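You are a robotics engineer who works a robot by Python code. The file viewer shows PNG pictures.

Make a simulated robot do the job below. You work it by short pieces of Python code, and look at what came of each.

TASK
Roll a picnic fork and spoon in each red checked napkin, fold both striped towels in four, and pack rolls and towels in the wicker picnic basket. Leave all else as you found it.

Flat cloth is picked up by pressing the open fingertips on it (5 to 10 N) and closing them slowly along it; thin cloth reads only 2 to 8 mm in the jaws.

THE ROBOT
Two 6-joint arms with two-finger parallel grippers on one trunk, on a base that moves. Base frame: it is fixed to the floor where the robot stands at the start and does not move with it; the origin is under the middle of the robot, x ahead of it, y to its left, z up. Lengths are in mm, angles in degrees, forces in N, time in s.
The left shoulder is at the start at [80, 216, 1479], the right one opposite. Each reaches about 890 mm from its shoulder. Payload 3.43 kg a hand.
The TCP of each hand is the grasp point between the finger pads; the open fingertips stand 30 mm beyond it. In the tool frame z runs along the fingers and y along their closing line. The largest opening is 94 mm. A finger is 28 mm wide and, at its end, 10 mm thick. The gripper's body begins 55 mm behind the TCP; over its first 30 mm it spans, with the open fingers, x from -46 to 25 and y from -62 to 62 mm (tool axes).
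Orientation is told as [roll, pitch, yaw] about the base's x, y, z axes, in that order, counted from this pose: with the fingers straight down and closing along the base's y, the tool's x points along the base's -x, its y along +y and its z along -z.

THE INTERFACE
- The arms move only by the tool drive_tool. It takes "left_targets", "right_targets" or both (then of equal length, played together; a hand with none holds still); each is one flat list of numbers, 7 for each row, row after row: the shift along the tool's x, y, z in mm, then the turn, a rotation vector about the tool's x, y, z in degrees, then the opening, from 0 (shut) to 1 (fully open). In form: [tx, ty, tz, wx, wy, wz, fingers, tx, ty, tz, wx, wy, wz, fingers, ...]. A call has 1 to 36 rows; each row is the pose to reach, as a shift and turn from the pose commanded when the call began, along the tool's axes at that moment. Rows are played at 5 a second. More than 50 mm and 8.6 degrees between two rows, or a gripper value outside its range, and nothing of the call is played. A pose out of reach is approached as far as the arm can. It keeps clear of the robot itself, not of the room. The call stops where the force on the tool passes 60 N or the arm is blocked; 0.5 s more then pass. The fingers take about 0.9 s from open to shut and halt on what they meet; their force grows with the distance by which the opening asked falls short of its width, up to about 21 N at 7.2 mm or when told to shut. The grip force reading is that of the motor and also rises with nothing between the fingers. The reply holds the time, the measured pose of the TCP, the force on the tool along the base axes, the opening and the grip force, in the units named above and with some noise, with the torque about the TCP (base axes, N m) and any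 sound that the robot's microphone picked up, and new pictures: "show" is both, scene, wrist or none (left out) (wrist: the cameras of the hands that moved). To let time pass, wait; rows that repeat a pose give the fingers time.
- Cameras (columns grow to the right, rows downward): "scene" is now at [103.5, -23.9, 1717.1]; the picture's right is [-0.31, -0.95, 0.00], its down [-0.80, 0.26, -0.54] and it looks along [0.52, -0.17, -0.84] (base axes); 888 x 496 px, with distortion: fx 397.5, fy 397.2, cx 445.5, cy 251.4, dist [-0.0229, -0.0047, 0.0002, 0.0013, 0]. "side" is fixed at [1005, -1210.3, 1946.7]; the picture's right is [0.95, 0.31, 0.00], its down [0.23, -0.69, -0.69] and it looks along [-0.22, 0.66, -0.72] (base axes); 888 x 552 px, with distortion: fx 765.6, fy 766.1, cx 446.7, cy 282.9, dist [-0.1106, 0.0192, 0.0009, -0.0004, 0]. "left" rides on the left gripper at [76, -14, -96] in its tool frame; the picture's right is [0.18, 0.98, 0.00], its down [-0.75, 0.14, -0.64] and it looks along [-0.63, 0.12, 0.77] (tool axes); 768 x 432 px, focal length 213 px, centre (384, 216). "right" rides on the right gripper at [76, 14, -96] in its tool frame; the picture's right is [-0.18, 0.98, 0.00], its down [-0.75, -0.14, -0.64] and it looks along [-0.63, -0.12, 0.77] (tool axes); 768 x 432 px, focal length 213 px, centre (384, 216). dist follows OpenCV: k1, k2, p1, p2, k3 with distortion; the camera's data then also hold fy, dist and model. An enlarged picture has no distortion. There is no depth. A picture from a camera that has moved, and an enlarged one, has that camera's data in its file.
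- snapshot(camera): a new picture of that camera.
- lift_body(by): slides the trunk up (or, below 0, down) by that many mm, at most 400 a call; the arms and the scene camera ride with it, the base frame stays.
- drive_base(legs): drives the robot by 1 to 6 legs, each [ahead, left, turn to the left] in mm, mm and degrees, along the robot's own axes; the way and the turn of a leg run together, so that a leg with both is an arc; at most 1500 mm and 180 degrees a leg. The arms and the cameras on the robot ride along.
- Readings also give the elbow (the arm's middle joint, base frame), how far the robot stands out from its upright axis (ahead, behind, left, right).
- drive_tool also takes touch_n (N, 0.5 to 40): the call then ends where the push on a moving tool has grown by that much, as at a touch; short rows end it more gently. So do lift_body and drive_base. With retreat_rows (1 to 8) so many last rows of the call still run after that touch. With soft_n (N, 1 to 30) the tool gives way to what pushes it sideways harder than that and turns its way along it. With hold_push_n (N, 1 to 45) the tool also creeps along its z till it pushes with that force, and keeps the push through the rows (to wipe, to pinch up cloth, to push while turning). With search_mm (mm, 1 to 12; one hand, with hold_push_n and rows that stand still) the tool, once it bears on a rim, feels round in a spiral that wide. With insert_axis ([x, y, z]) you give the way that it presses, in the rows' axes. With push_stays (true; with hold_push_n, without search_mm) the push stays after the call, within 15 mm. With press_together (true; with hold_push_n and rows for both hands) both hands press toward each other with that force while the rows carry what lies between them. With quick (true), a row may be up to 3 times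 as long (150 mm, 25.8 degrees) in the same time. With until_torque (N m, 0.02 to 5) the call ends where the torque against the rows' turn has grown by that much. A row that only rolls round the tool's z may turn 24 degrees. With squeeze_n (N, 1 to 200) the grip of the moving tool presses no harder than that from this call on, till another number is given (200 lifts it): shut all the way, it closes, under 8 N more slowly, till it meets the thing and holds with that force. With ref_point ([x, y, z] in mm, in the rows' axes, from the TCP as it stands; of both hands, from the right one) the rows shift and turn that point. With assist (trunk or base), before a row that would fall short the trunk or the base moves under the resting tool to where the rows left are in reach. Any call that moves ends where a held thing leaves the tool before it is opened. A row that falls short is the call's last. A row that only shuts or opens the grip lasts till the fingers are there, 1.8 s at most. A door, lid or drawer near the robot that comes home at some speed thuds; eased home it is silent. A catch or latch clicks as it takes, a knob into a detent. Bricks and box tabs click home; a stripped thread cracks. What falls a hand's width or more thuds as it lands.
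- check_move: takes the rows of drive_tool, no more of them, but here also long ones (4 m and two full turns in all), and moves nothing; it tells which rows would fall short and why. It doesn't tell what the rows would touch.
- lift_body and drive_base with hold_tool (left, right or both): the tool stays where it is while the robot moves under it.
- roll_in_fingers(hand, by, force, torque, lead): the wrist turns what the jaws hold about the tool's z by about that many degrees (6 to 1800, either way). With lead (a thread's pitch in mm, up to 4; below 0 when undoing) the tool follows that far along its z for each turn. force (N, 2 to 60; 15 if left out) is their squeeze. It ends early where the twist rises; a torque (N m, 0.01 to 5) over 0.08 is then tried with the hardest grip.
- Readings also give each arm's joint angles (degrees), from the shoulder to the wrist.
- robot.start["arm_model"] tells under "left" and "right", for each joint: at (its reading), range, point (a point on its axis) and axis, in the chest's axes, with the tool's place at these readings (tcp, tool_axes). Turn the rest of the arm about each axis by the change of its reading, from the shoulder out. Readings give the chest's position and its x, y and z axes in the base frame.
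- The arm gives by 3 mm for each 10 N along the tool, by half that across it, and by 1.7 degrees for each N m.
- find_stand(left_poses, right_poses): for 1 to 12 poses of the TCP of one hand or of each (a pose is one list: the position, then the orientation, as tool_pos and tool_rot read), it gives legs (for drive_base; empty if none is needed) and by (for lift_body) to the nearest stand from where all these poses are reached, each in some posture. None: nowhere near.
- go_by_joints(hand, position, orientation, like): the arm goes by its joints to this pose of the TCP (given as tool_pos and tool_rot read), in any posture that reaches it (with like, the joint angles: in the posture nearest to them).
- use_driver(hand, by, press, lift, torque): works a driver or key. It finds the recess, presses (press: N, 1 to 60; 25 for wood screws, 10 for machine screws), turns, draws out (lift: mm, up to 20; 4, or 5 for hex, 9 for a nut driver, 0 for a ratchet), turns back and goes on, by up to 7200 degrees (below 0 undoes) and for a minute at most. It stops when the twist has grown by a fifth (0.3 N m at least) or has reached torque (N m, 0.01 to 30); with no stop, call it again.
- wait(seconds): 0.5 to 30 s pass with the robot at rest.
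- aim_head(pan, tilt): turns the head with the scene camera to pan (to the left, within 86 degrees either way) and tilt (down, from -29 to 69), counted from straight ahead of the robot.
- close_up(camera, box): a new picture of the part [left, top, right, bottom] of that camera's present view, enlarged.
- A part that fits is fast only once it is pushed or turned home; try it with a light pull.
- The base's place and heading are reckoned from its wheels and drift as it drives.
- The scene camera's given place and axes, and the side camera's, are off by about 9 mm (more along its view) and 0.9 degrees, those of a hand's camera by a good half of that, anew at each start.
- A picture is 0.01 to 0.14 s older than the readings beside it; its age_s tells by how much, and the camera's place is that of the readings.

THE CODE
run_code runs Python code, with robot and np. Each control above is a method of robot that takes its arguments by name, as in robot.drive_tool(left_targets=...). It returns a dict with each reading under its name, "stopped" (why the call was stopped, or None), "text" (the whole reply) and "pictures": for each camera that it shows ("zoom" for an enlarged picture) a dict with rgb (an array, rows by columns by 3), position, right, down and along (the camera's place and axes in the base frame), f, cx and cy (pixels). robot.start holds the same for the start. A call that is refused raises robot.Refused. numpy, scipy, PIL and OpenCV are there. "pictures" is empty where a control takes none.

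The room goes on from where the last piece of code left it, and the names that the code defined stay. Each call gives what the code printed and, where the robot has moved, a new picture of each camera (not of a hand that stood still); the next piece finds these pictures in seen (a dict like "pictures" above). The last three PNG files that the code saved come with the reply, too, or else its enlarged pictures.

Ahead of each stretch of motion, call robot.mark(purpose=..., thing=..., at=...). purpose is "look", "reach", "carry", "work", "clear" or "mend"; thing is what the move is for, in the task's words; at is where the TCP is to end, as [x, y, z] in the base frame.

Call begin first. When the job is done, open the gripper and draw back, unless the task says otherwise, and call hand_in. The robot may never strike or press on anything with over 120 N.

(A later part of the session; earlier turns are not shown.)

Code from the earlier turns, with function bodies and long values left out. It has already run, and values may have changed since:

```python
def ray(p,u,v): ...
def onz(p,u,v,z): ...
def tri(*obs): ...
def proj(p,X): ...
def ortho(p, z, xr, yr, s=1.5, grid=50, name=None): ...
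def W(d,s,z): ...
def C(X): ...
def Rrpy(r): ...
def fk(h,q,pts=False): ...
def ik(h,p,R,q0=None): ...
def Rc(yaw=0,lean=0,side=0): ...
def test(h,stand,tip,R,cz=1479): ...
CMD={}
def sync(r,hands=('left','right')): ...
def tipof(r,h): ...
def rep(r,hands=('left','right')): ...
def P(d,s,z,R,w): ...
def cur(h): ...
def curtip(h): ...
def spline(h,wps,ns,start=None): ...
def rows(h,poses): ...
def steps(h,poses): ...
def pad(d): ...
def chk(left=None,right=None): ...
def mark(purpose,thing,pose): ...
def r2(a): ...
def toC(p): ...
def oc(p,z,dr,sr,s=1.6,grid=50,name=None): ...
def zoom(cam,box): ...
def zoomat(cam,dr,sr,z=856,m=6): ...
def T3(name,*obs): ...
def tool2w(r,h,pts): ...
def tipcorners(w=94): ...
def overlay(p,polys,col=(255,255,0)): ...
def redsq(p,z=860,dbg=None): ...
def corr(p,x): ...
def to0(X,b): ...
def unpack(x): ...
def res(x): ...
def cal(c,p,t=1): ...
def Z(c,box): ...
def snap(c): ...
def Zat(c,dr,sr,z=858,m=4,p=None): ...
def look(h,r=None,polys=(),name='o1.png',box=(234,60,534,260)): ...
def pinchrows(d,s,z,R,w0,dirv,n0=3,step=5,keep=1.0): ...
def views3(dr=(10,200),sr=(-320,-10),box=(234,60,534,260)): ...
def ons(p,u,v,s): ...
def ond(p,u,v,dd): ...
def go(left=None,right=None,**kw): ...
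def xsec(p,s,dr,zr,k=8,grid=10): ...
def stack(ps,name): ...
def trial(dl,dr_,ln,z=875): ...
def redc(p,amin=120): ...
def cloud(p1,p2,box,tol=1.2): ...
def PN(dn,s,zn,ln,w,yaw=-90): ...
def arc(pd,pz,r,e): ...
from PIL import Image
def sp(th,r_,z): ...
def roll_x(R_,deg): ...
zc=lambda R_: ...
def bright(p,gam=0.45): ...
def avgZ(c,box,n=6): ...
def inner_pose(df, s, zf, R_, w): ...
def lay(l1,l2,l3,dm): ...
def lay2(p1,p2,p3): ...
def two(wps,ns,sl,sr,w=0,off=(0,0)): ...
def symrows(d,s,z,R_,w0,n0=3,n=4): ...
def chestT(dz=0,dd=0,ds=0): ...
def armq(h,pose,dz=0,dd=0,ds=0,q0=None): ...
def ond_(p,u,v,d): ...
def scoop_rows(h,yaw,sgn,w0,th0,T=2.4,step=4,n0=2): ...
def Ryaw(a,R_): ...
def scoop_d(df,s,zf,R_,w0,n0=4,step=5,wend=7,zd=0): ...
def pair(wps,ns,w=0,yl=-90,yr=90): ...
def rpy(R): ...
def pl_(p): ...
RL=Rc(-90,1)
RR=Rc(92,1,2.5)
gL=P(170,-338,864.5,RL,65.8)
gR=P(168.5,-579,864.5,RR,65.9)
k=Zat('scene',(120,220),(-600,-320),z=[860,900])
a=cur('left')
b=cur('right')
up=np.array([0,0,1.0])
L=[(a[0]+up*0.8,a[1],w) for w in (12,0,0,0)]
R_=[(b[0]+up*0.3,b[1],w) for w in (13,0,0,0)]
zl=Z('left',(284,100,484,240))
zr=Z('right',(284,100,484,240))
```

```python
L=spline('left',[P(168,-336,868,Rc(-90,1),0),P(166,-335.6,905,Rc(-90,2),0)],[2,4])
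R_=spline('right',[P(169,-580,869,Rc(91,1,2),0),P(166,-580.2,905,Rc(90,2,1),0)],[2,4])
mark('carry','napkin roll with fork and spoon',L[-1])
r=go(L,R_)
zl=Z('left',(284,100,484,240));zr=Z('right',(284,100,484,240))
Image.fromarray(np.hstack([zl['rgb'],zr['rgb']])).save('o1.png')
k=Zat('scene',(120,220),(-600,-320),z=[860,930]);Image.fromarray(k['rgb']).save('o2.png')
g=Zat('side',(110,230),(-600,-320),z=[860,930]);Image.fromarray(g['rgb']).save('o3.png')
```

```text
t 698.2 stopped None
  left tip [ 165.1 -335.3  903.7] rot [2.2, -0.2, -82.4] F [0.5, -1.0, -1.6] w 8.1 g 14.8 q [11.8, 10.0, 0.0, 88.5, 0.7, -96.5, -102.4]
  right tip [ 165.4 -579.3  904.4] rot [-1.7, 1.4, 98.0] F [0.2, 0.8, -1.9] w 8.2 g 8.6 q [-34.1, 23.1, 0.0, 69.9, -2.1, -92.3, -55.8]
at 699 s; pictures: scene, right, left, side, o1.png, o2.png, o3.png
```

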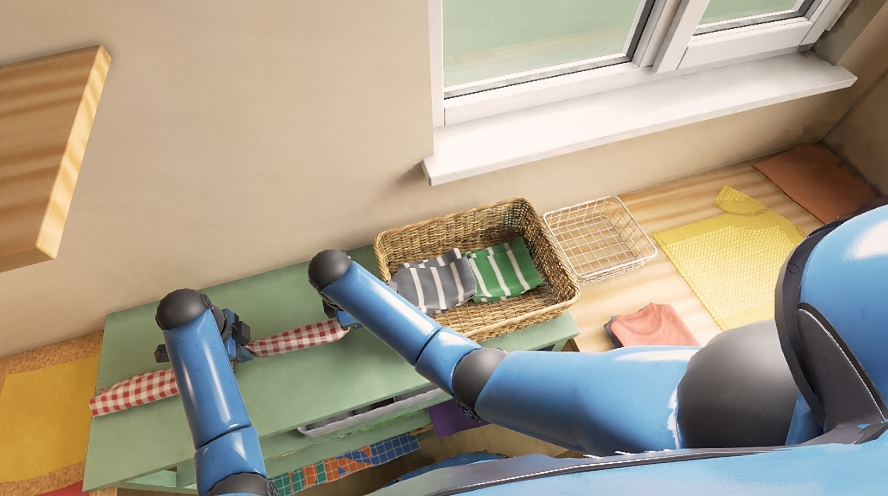

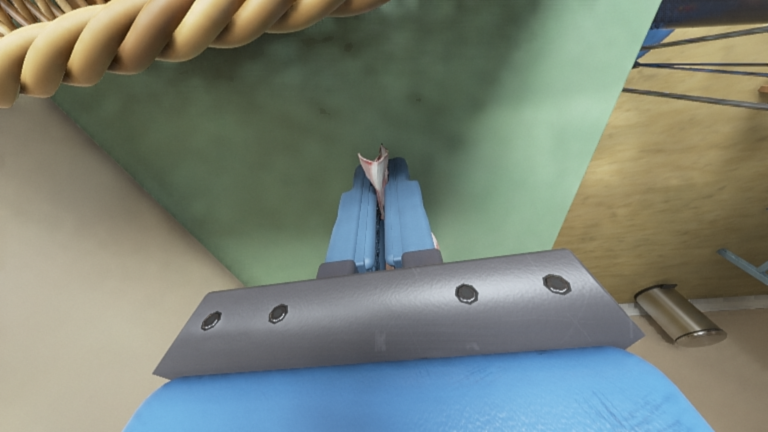

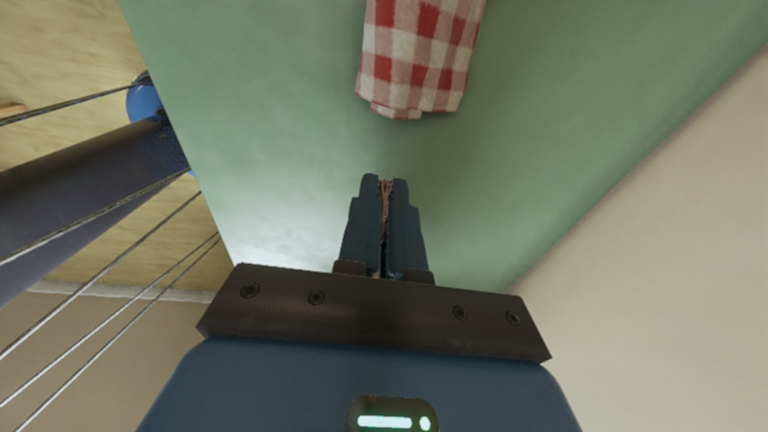

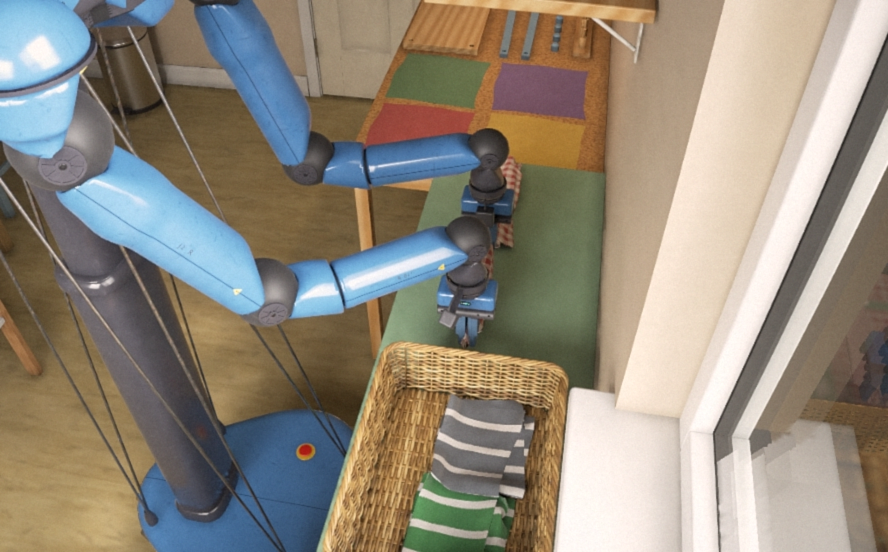

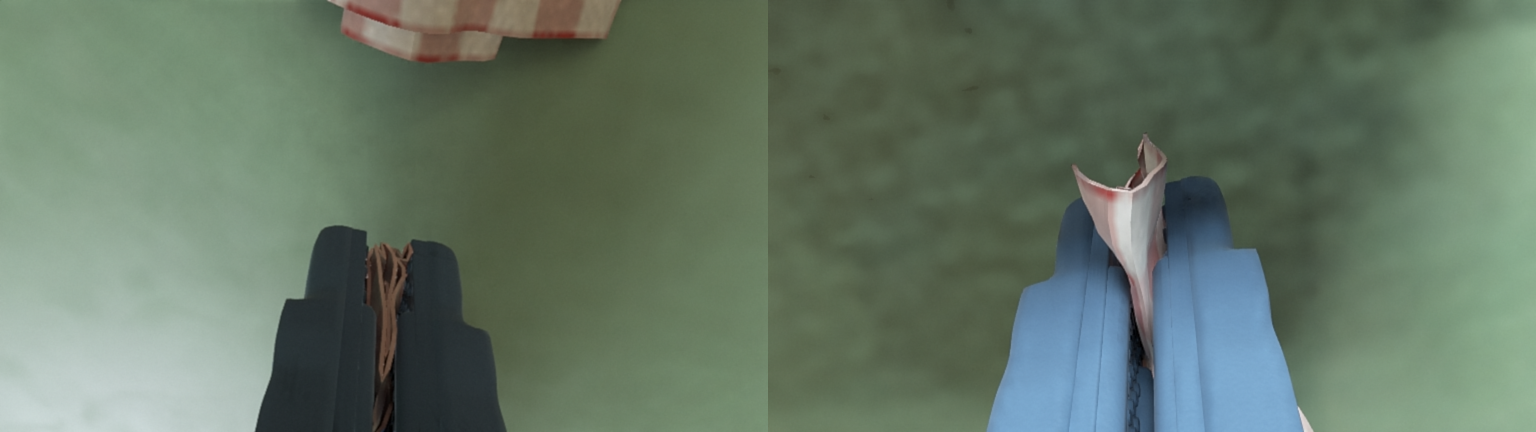

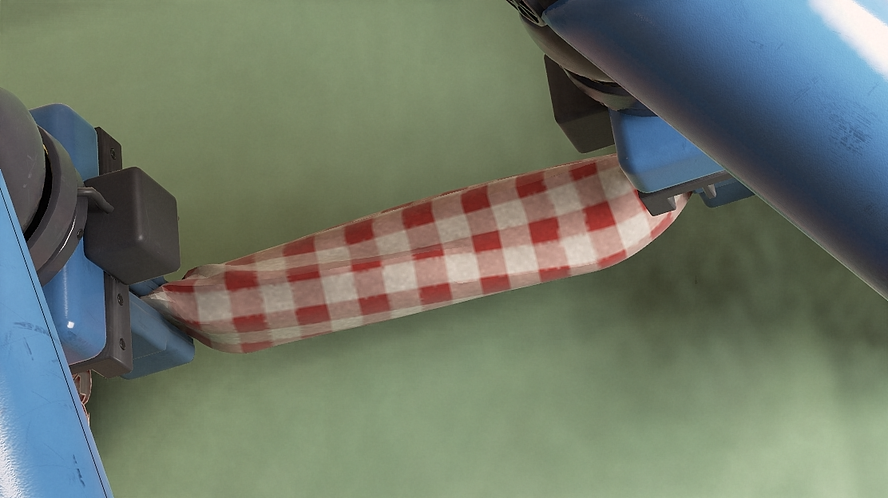

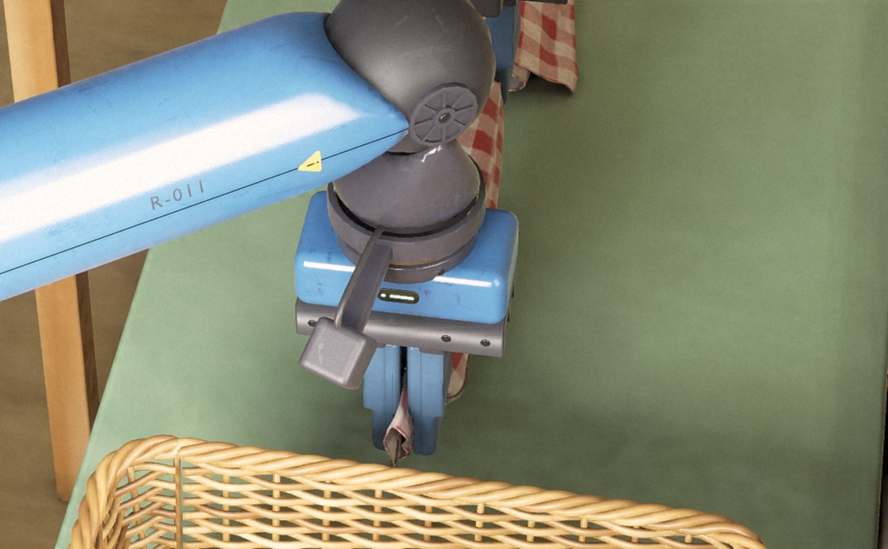

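```python
L,R_=pair([(160,-337,965,6,0,244.5),(150,-385,1008,12,0,244.5),(132,-560,1012,13,0,244.5),(112,-705,1006,13,0,244.5),(98,-729,962,5,0,244.5),(94,-730,915,-3,0,244.5)],[3,3,6,6,3,3])
c=chk(L,R_)
print([int(armq('right',p)[0][5]) for p in R_],[int(armq('left',p)[0][5]) for p in L])
print([np.round(C(p[0]+30*p[1][:,2])[1:]).tolist() for p in R_[:8]],[np.round(C(p[0]+30*p[1][:,2])[1:]).tolist() for p in L[14:]])
if 'every row is in reach' in c['text']:
    mark('carry','napkin roll with fork and spoon (into the basket)',L[-1])
    r=go(L,R_)
    zl=Z('left',(234,60,534,260));zr=Z('right',(234,60,534,260))
    Image.fromarray(np.hstack([zl['rgb'],zr['rgb']])).save('o1.png')
    k=Zat('scene',(40,200),(-1010,-690),z=[866,970]);Image.fromarray(k['rgb']).save('o2.png')
    g=Zat('side',(30,200),(-960,-690),z=[866,1000]);Image.fromarray(g['rgb']).save('o3.png')
```

```text
{'left': (24, (np.float64(32.5), np.float64(2.7))), 'right': (24, (np.float64(32.5), np.float64(2.7)))} every row is in reach
[-95, -98, -100, -102, -104, -105, -106, -106, -106, -106, -106, -106, -106, -106, -106, -106, -106, -106, -107, -106, -106, -106, -105, -104] [-99, -102, -104, -105, -106, -106, -106, -106, -106, -106, -106, -106, -106, -106, -106, -106, -105, -105, -105, -104, -102, -101, -100, -99]
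[[-580.0, 927.0], [-581.0, 947.0], [-581.0, 965.0], [-590.0, 983.0], [-608.0, 1000.0], [-630.0, 1008.0], [-653.0, 1009.0], [-681.0, 1010.0]] [[-643.0, 1011.0], [-669.0, 1009.0], [-690.0, 1008.0], [-705.0, 1006.0], [-716.0, 997.0], [-725.0, 980.0], [-729.0, 962.0], [-730.0, 947.0], [-730.0, 931.0], [-730.0, 915.0]]
t 704.0 stopped None
  left tip [  93.6 -730.3  914.2] rot [-2.8, 0.2, -82.4] F [1.7, -1.2, -1.2] w 8.1 g 15.0 q [-41.1, 18.8, 0.0, 78.1, 1.7, -99.2, -49.4]
  right tip [  93.3 -974.4  915.1] rot [2.8, 0.3, 97.8] F [-0.8, 1.0, -0.7] w 8.1 g 8.6 q [18.9, 2.9, 0.0, 99.4, -1.2, -104.9, -108.7]
at 706 s; pictures: scene, right, left, side, o1.png, o2.png, o3.png
```

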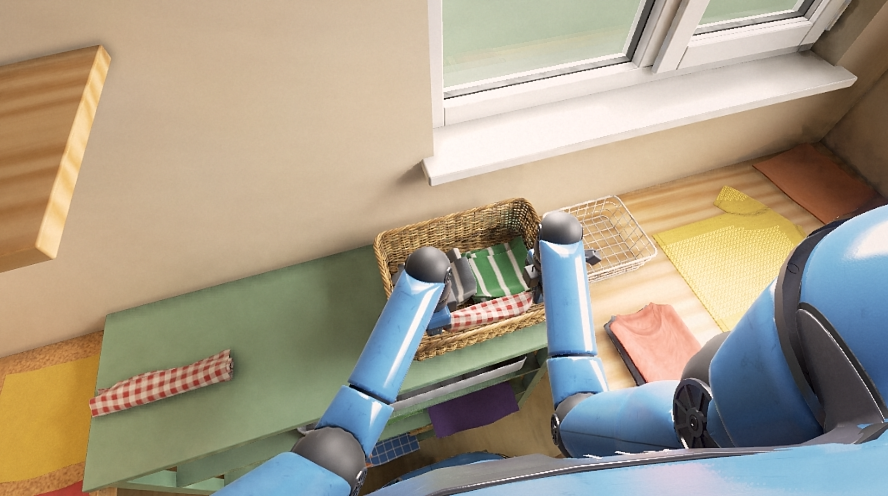

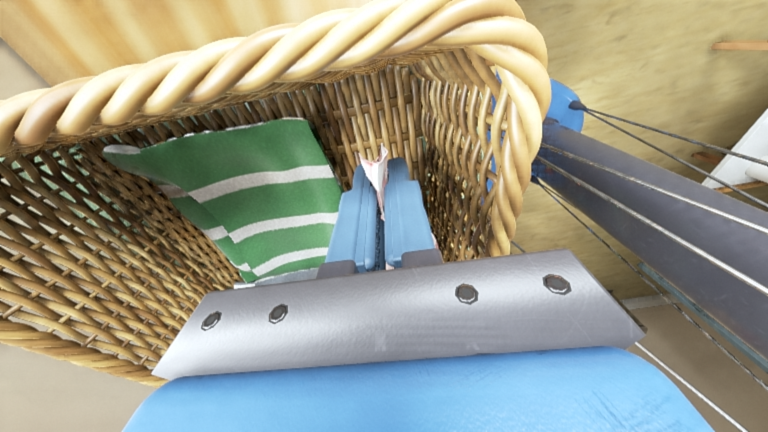

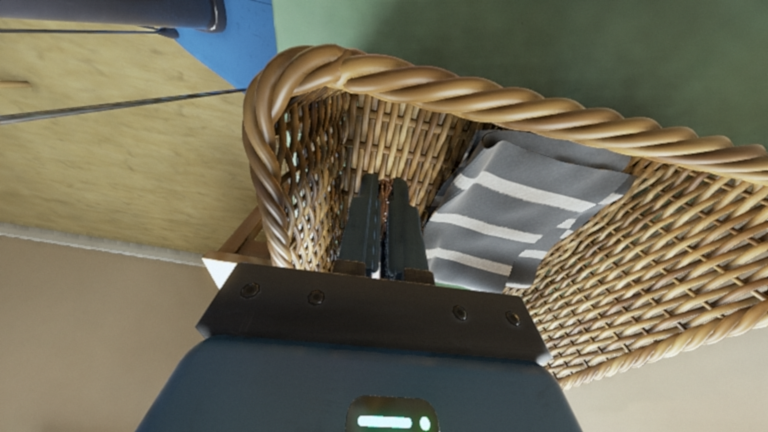

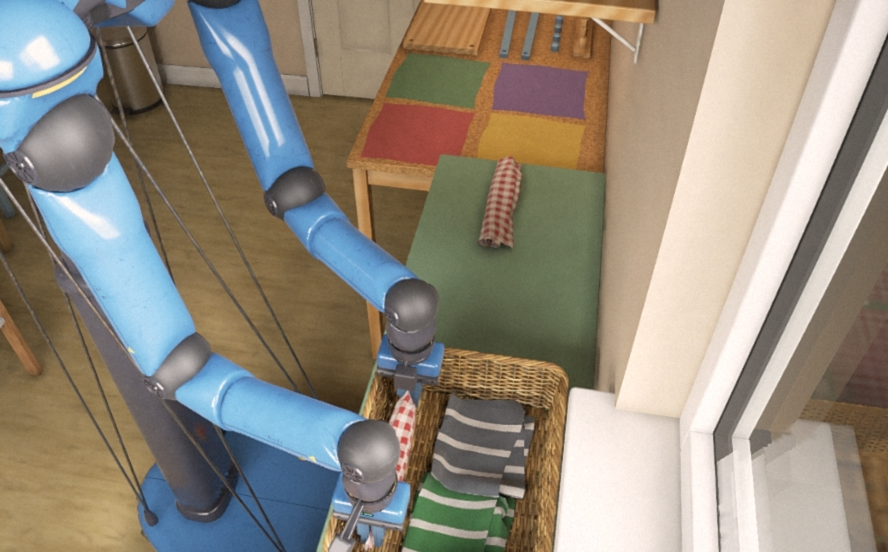

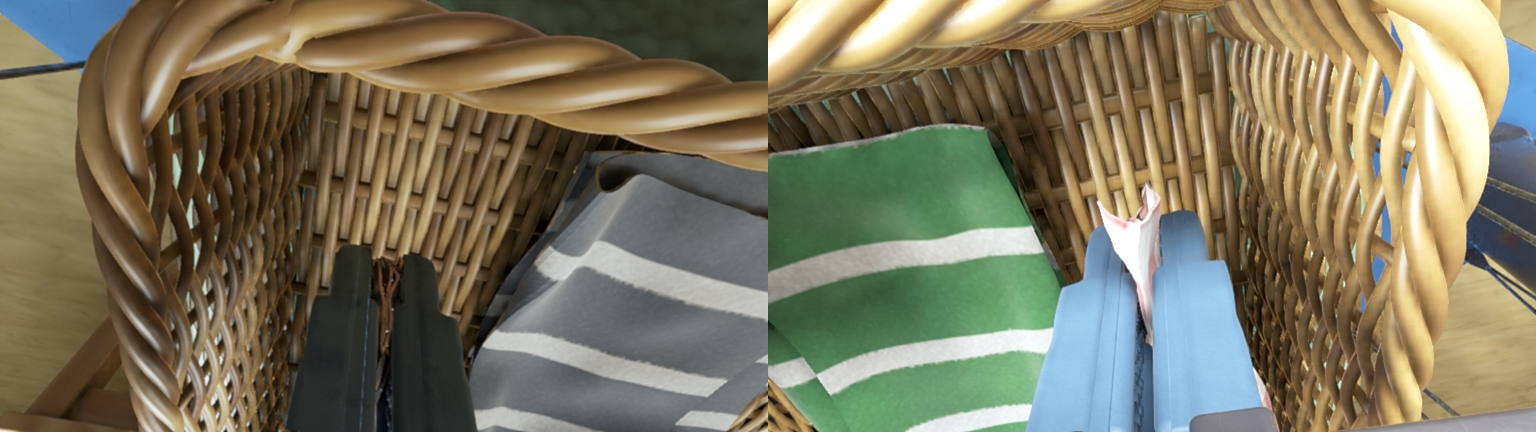

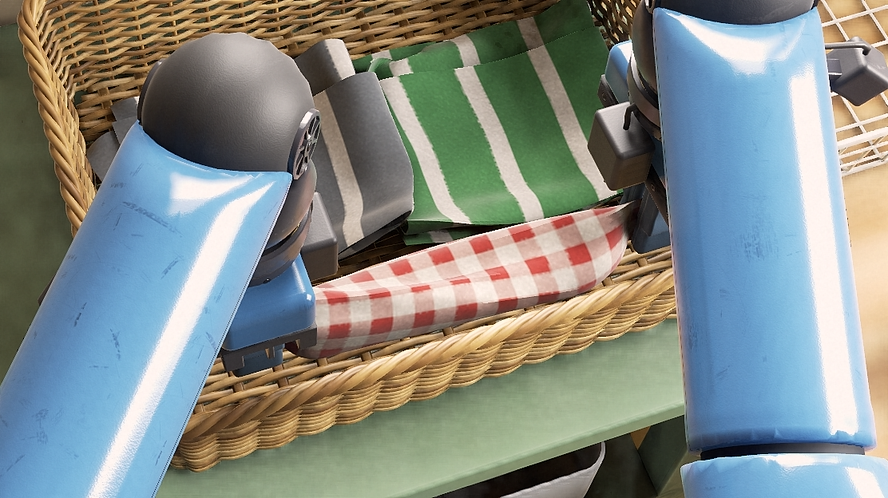

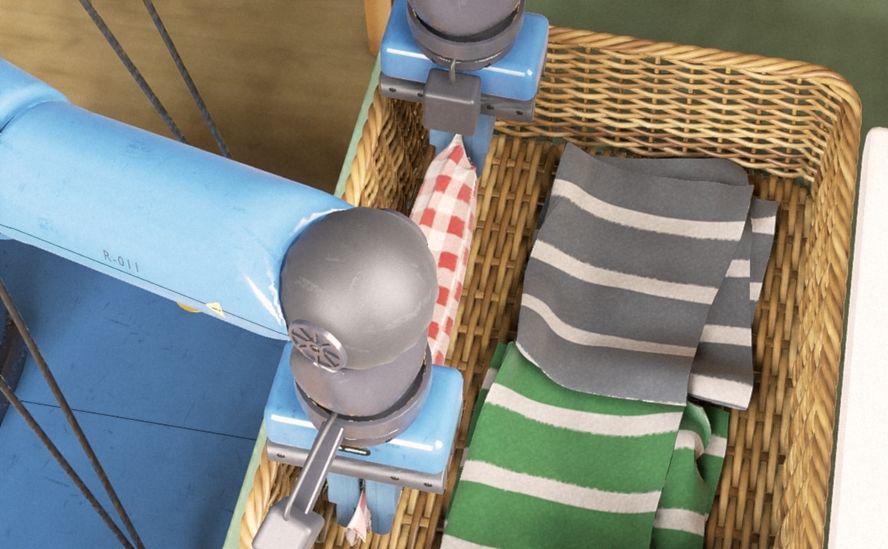

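```python
L,R_=pair([(92,-730,896,-7,0,244),(91,-730.5,881,-9,0,243)],[3,3])
c=chk(L,R_)
if 'every row is in reach' in c['text']:
    mark('carry','napkin roll with fork and spoon (set down)',L[-1])
    r=go(L,R_,touch_n=6)
    zl=Z('left',(134,60,634,340));zr=Z('right',(134,60,634,340))
    Image.fromarray(np.hstack([zl['rgb'],zr['rgb']])).save('o1.png')
    k=Zat('scene',(40,200),(-1010,-690),z=[866,970]);Image.fromarray(k['rgb']).save('o2.png')
    g=Zat('side',(30,200),(-960,-690),z=[866,1000]);Image.fromarray(g['rgb']).save('o3.png')
```

```text
{'left': (6, (np.float64(6.8), np.float64(1.3))), 'right': (6, (np.float64(6.8), np.float64(1.3)))} every row is in reach
t 711.9 stopped None
  left tip [  90.5 -730.3  880.8] rot [-9.0, 0.0, -82.5] F [0.0, -0.8, -0.4] w 8.1 g 14.6 q [-39.3, 22.3, 0.0, 66.4, 5.6, -95.7, -51.2]
  right tip [  90.2 -973.   880.5] rot [9.0, 0.2, 97.8] F [0.1, 2.1, -0.9] w 8.1 g 8.3 q [17.7, 6.0, 0.0, 89.0, -3.0, -103.5, -107.7]
at 714 s; pictures: scene, right, left, side, o1.png, o2.png, o3.png
```

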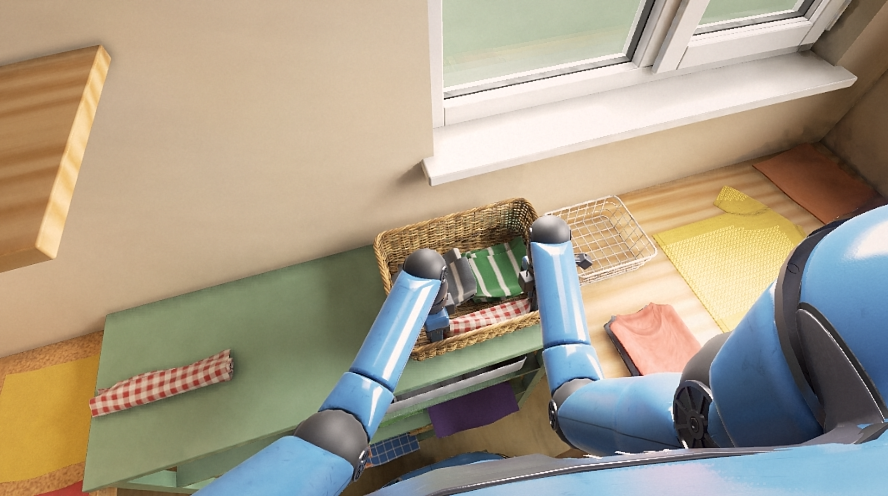

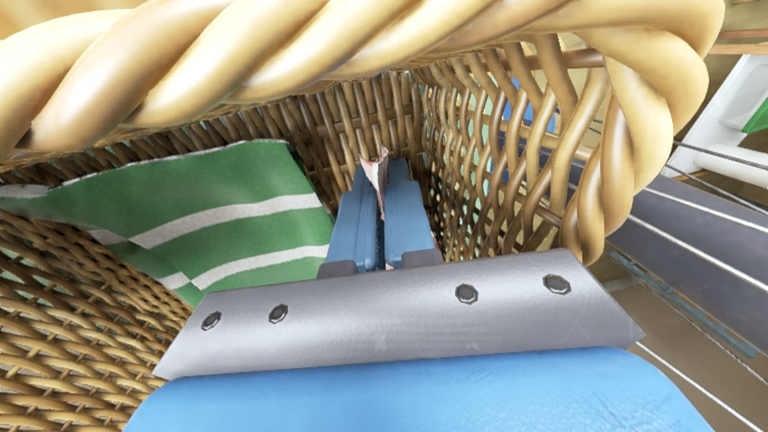

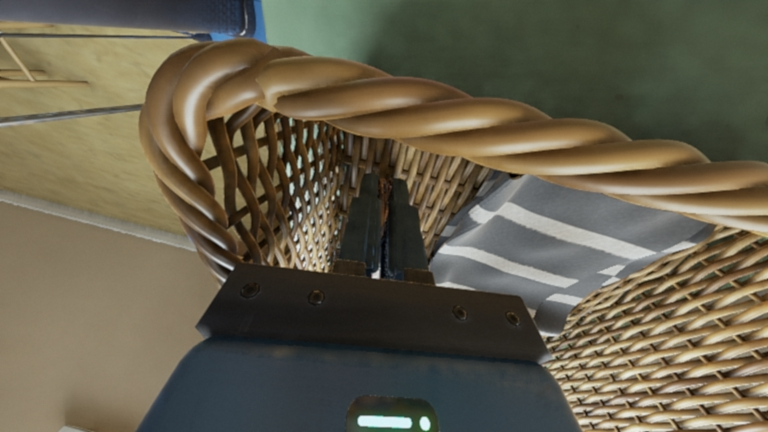

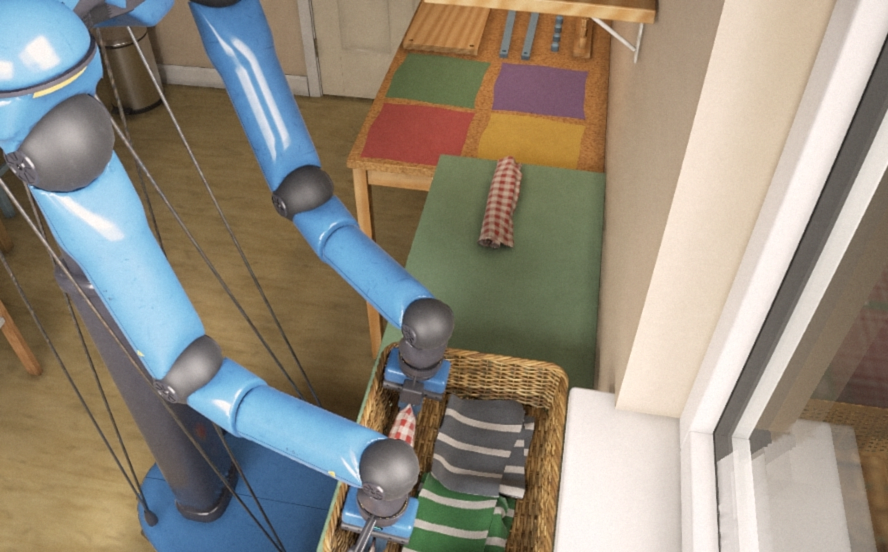

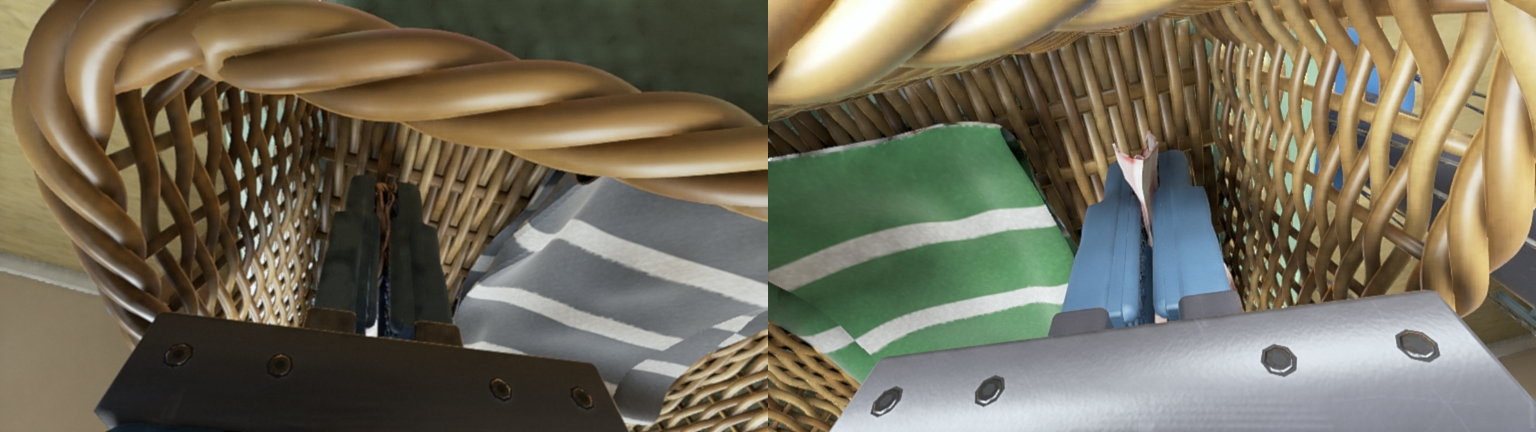

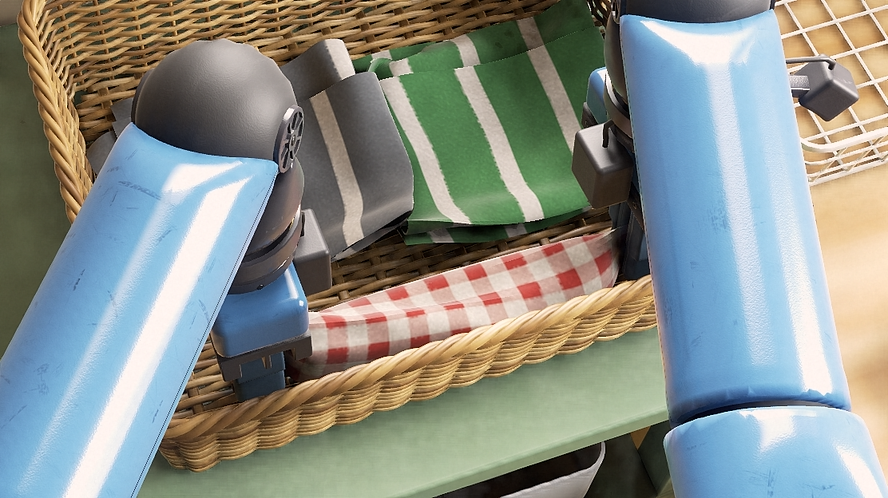

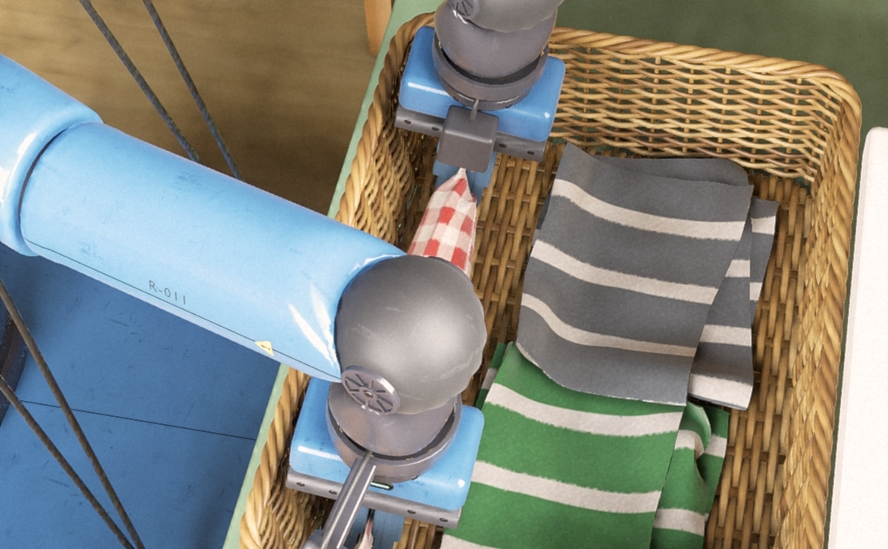

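```python
st=[P(91.5,-730.5,881,Rc(-90,-9),30),P(91.5,-973.5,881,Rc(90,-9),30)]
L=[P(91.5,-730.5,881,Rc(-90,-9),18),st[0],st[0]]+spline('left',[P(97,-730,915,Rc(-90,-5),31),P(103,-728,955,Rc(-90,3),33),P(118,-690,1005,Rc(-90,12),45),P(150,-520,1008,Rc(-90,12),66)],[3,3,3,5],start=st[0])
R_=[P(91.5,-973.5,881,Rc(90,-9),18),st[1],st[1]]+spline('right',[P(97,-974,915,Rc(90,-5),31),P(103,-973,955,Rc(90,3),33),P(118,-937,1005,Rc(90,12),45),P(150,-770,1008,Rc(90,12),66)],[3,3,3,5],start=st[1])
c=chk(L,R_)
if 'every row is in reach' in c['text']:
    mark('clear','napkin roll with fork and spoon (let go)',L[-1])
    r=go(L,R_)
    k=Zat('scene',(40,200),(-1010,-690),z=[866,970]);Image.fromarray(k['rgb']).save('o2.png')
    g=Zat('side',(30,200),(-960,-690),z=[866,910]);Image.fromarray(g['rgb']).save('o3.png')
```

```text
{'left': (17, (np.float64(45.7), np.float64(3.0))), 'right': (17, (np.float64(45.1), np.float64(3.0)))} every row is in reach
t 720.5 stopped None
  left tip [ 148.  -520.  1007.4] rot [12.1, 0.1, -82.2] F [-0.7, -0.9, -2.4] w 66.0 g 0.0 q [-15.7, 4.9, 0.0, 113.2, -3.4, -106.4, -76.0]
  right tip [ 149.6 -770.4 1009.2] rot [-12.2, -0.3, 97.6] F [-0.1, -0.8, -0.6] w 66.0 g 0.1 q [-13.1, 4.2, 0.0, 114.4, -2.8, -106.6, -77.3]
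at 721 s; pictures: scene, right, left, side, o2.png, o3.png
```

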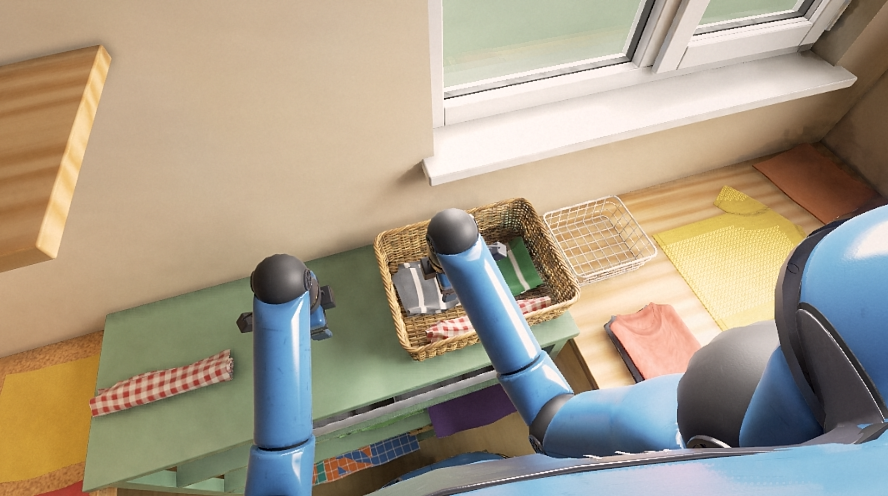

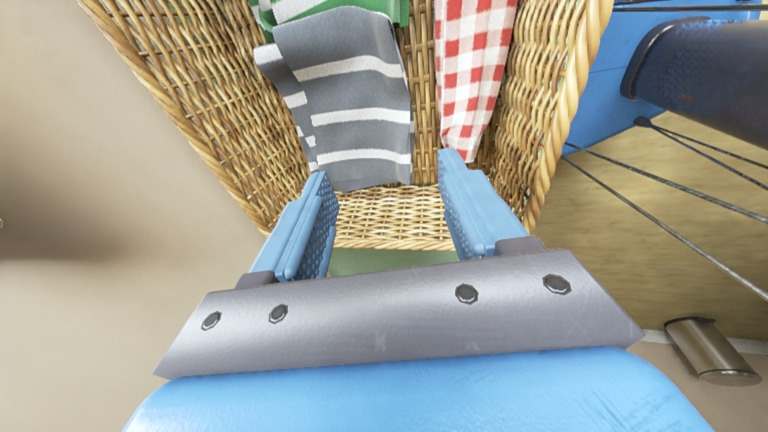

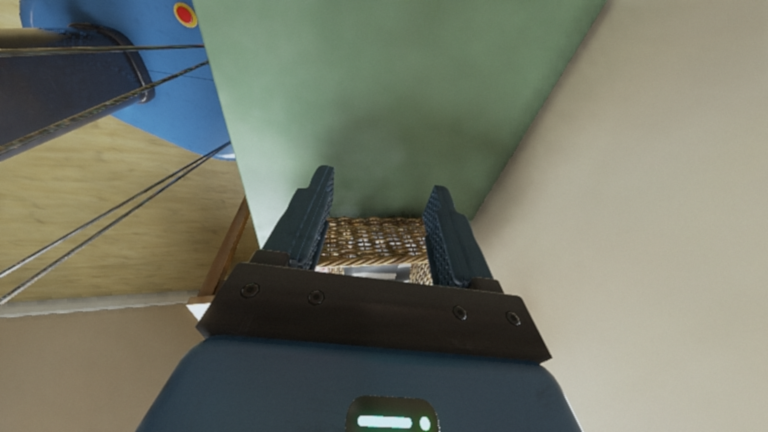

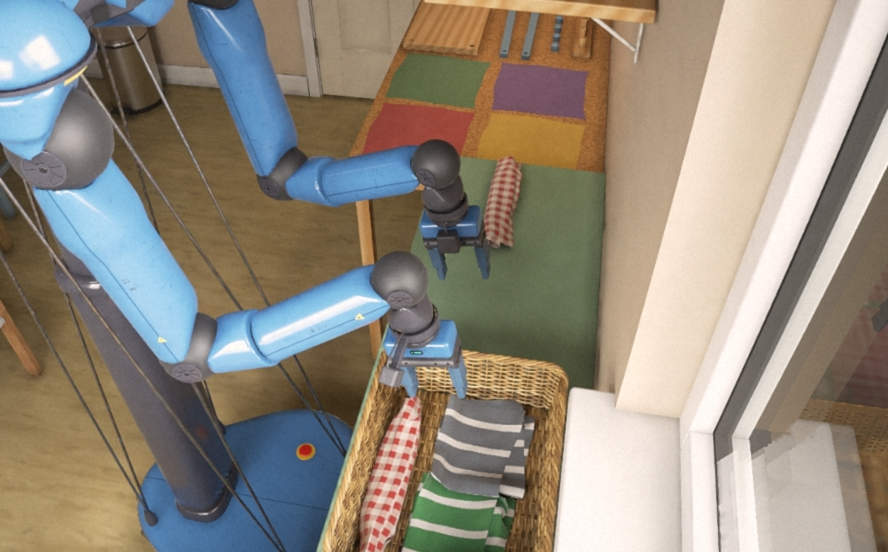

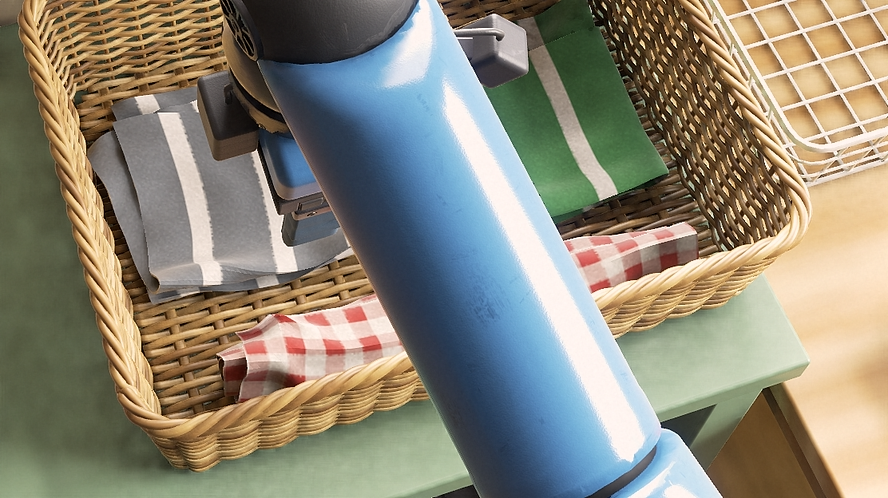

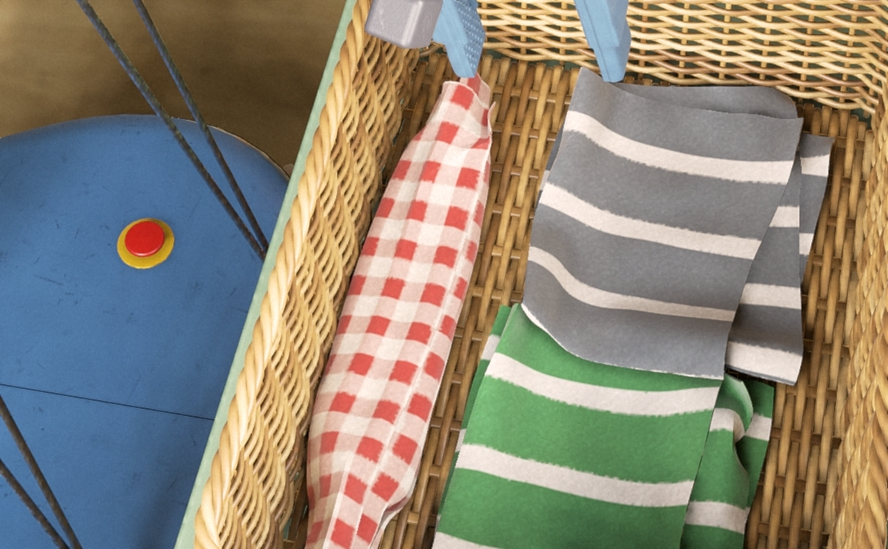

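```python
print(armq('right',P(172,-276,863,Rc(90,1),66),0,0,255)[:2],armq('left',P(172,-25,863,Rc(-90,1),66),0,0,255)[:2])
mark('reach','second napkin roll with fork and spoon',P(150,-265,1008,Rc(-90,12),66))
r=robot.drive_base(legs=[[0,255,0]]);sync(r);rep(r);CMD['left'][2]=66;CMD['right'][2]=66
print(r['robot x, y, heading'],C(list(r['robot x, y, heading'][:2])+[0]))
k=Zat('scene',(120,230),(-310,20),z=[860,895])
Image.fromarray(oc(k,866,(110,240),(-320,30),3,20)).save('o1.png')
zl=Z('left',(284,0,584,170));Image.fromarray(zl['rgb']).save('o2.png')
kb=Zat('scene',(40,345),(-1050,-660),z=[860,970]);Image.fromarray(kb['rgb']).save('o3.png')
```

```text
(array([-37.3,  32. ,   0. ,  47.6,  -0.6, -78.9, -52.1]), np.float64(1.5380485942211205e-13)) (array([  18.4,   14.8,    0. ,   74.6,    0.3,  -88.5, -108.9]), np.float64(8.330398817537299e-14))
t 723.1 stopped None
  left tip [ 145.2 -261.  1007.5] rot [12.1, 0.1, -82.1] F [-0.2, 0.0, -0.7] w 66.0 g 0.1 q [-15.8, 5.0, 0.0, 113.0, -3.5, -106.4, -76.0]
  right tip [ 146.4 -511.3 1009.1] rot [-12.0, 0.0, 97.7] F [0.0, -1.2, 0.3] w 66.0 g 0.1 q [-13.1, 4.3, 0.0, 114.1, -2.9, -106.8, -77.3]
[256.3, -252.1, 8.1] [-333.2 -380.9    0. ]
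at 723 s; pictures: scene, right, left, side, o1.png, o2.png, o3.png
```

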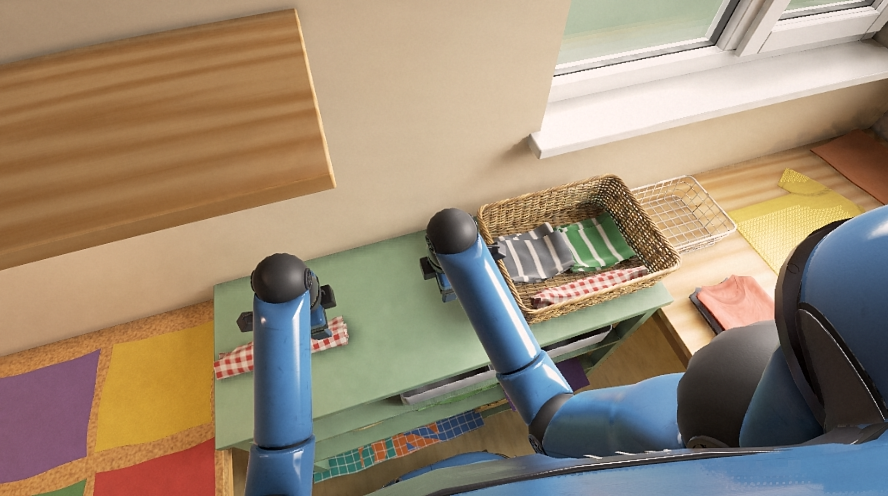

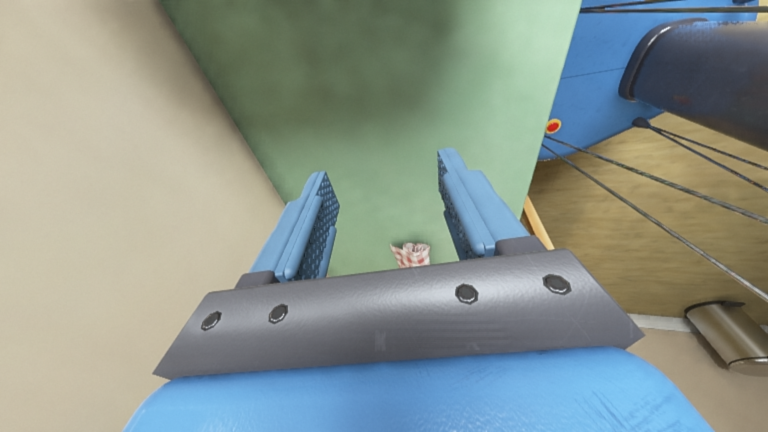

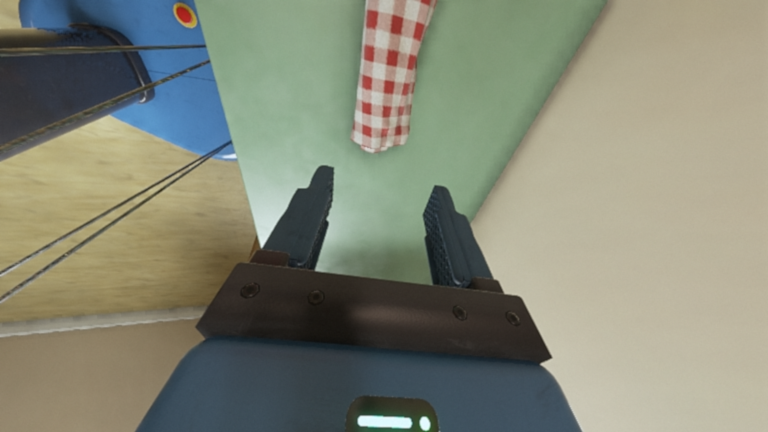

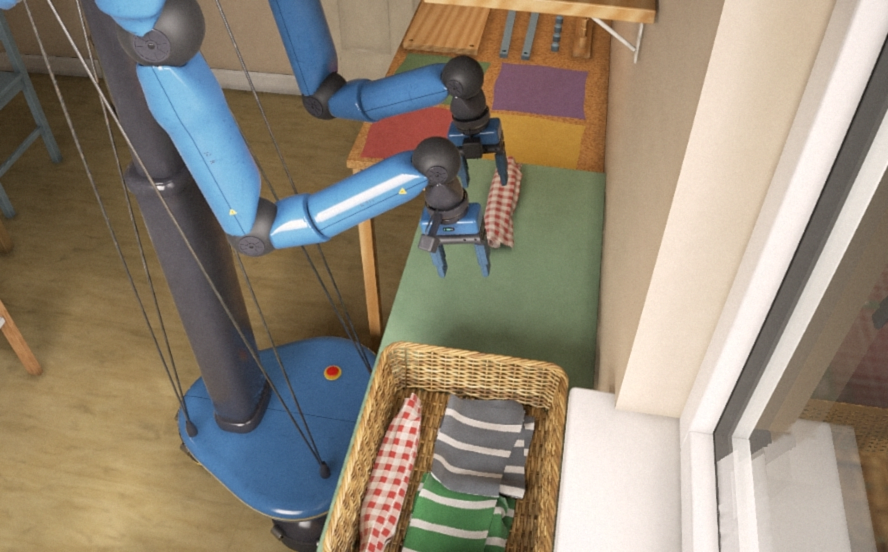

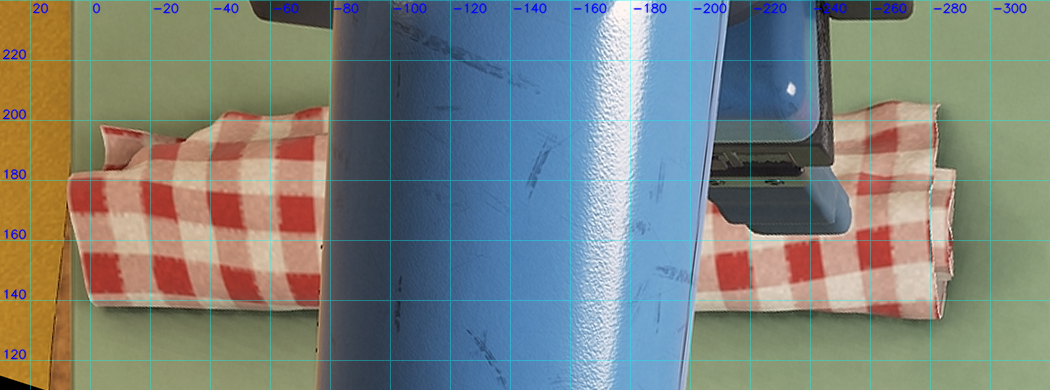

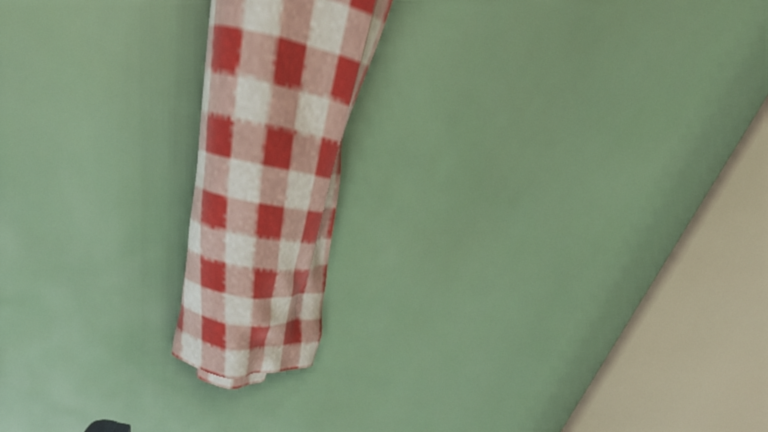

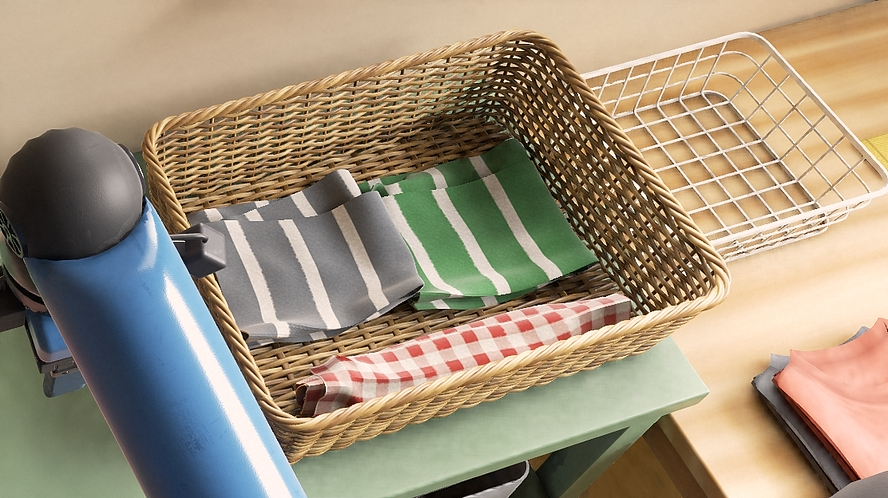

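```python
RL=Rc(-90,1);RR=Rc(90,1)
gL=P(171,-23,915,RL,74);gR=P(172,-273,915,RR,80)
L=spline('left',[P(162,-110,985,Rc(-90,7),72),P(170,-30,945,Rc(-90,2),74),gL],[4,4,2])
R_=spline('right',[P(163,-360,985,Rc(90,7),76),P(171,-280,945,Rc(90,2),80),gR],[4,4,2])
c=chk(L,R_)
if 'every row is in reach' in c['text']:
    mark('reach','second napkin roll with fork and spoon',gL)
    r=go(L,R_)
    zl=Z('left',(234,60,534,260));zr=Z('right',(234,60,534,260))
    Image.fromarray(np.hstack([zl['rgb'],zr['rgb']])).save('o1.png')
    a=oc(zl,866,(110,230),(-90,30),4.5,10);b=oc(zr,866,(110,230),(-320,-200),4.5,10)
    Image.fromarray(np.hstack([a,b])).save('o2.png')
    zz=avgZ('right',(345,120,425,190),4);Image.fromarray(bright(zz,0.6)).save('o3.png')
```

```text
{'left': (10, (np.float64(45.5), np.float64(1.3))), 'right': (10, (np.float64(45.6), np.float64(1.3)))} every row is in reach
t 725.5 stopped None
  left tip [171.6 -24.1 915. ] rot [1.1, 0.3, -82.0] F [-0.8, -0.5, -0.8] w 73.1 g 0.0 q [17.9, 14.7, 0.0, 84.3, 0.1, -97.8, -108.2]
  right tip [ 172.7 -274.   914.8] rot [-1.1, 0.0, 97.8] F [-0.5, 0.1, -0.1] w 79.6 g 0.0 q [-37.1, 30.0, 0.0, 60.6, -0.7, -89.7, -52.4]
at 725 s; pictures: scene, right, left, side, o1.png, o2.png, o3.png
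```

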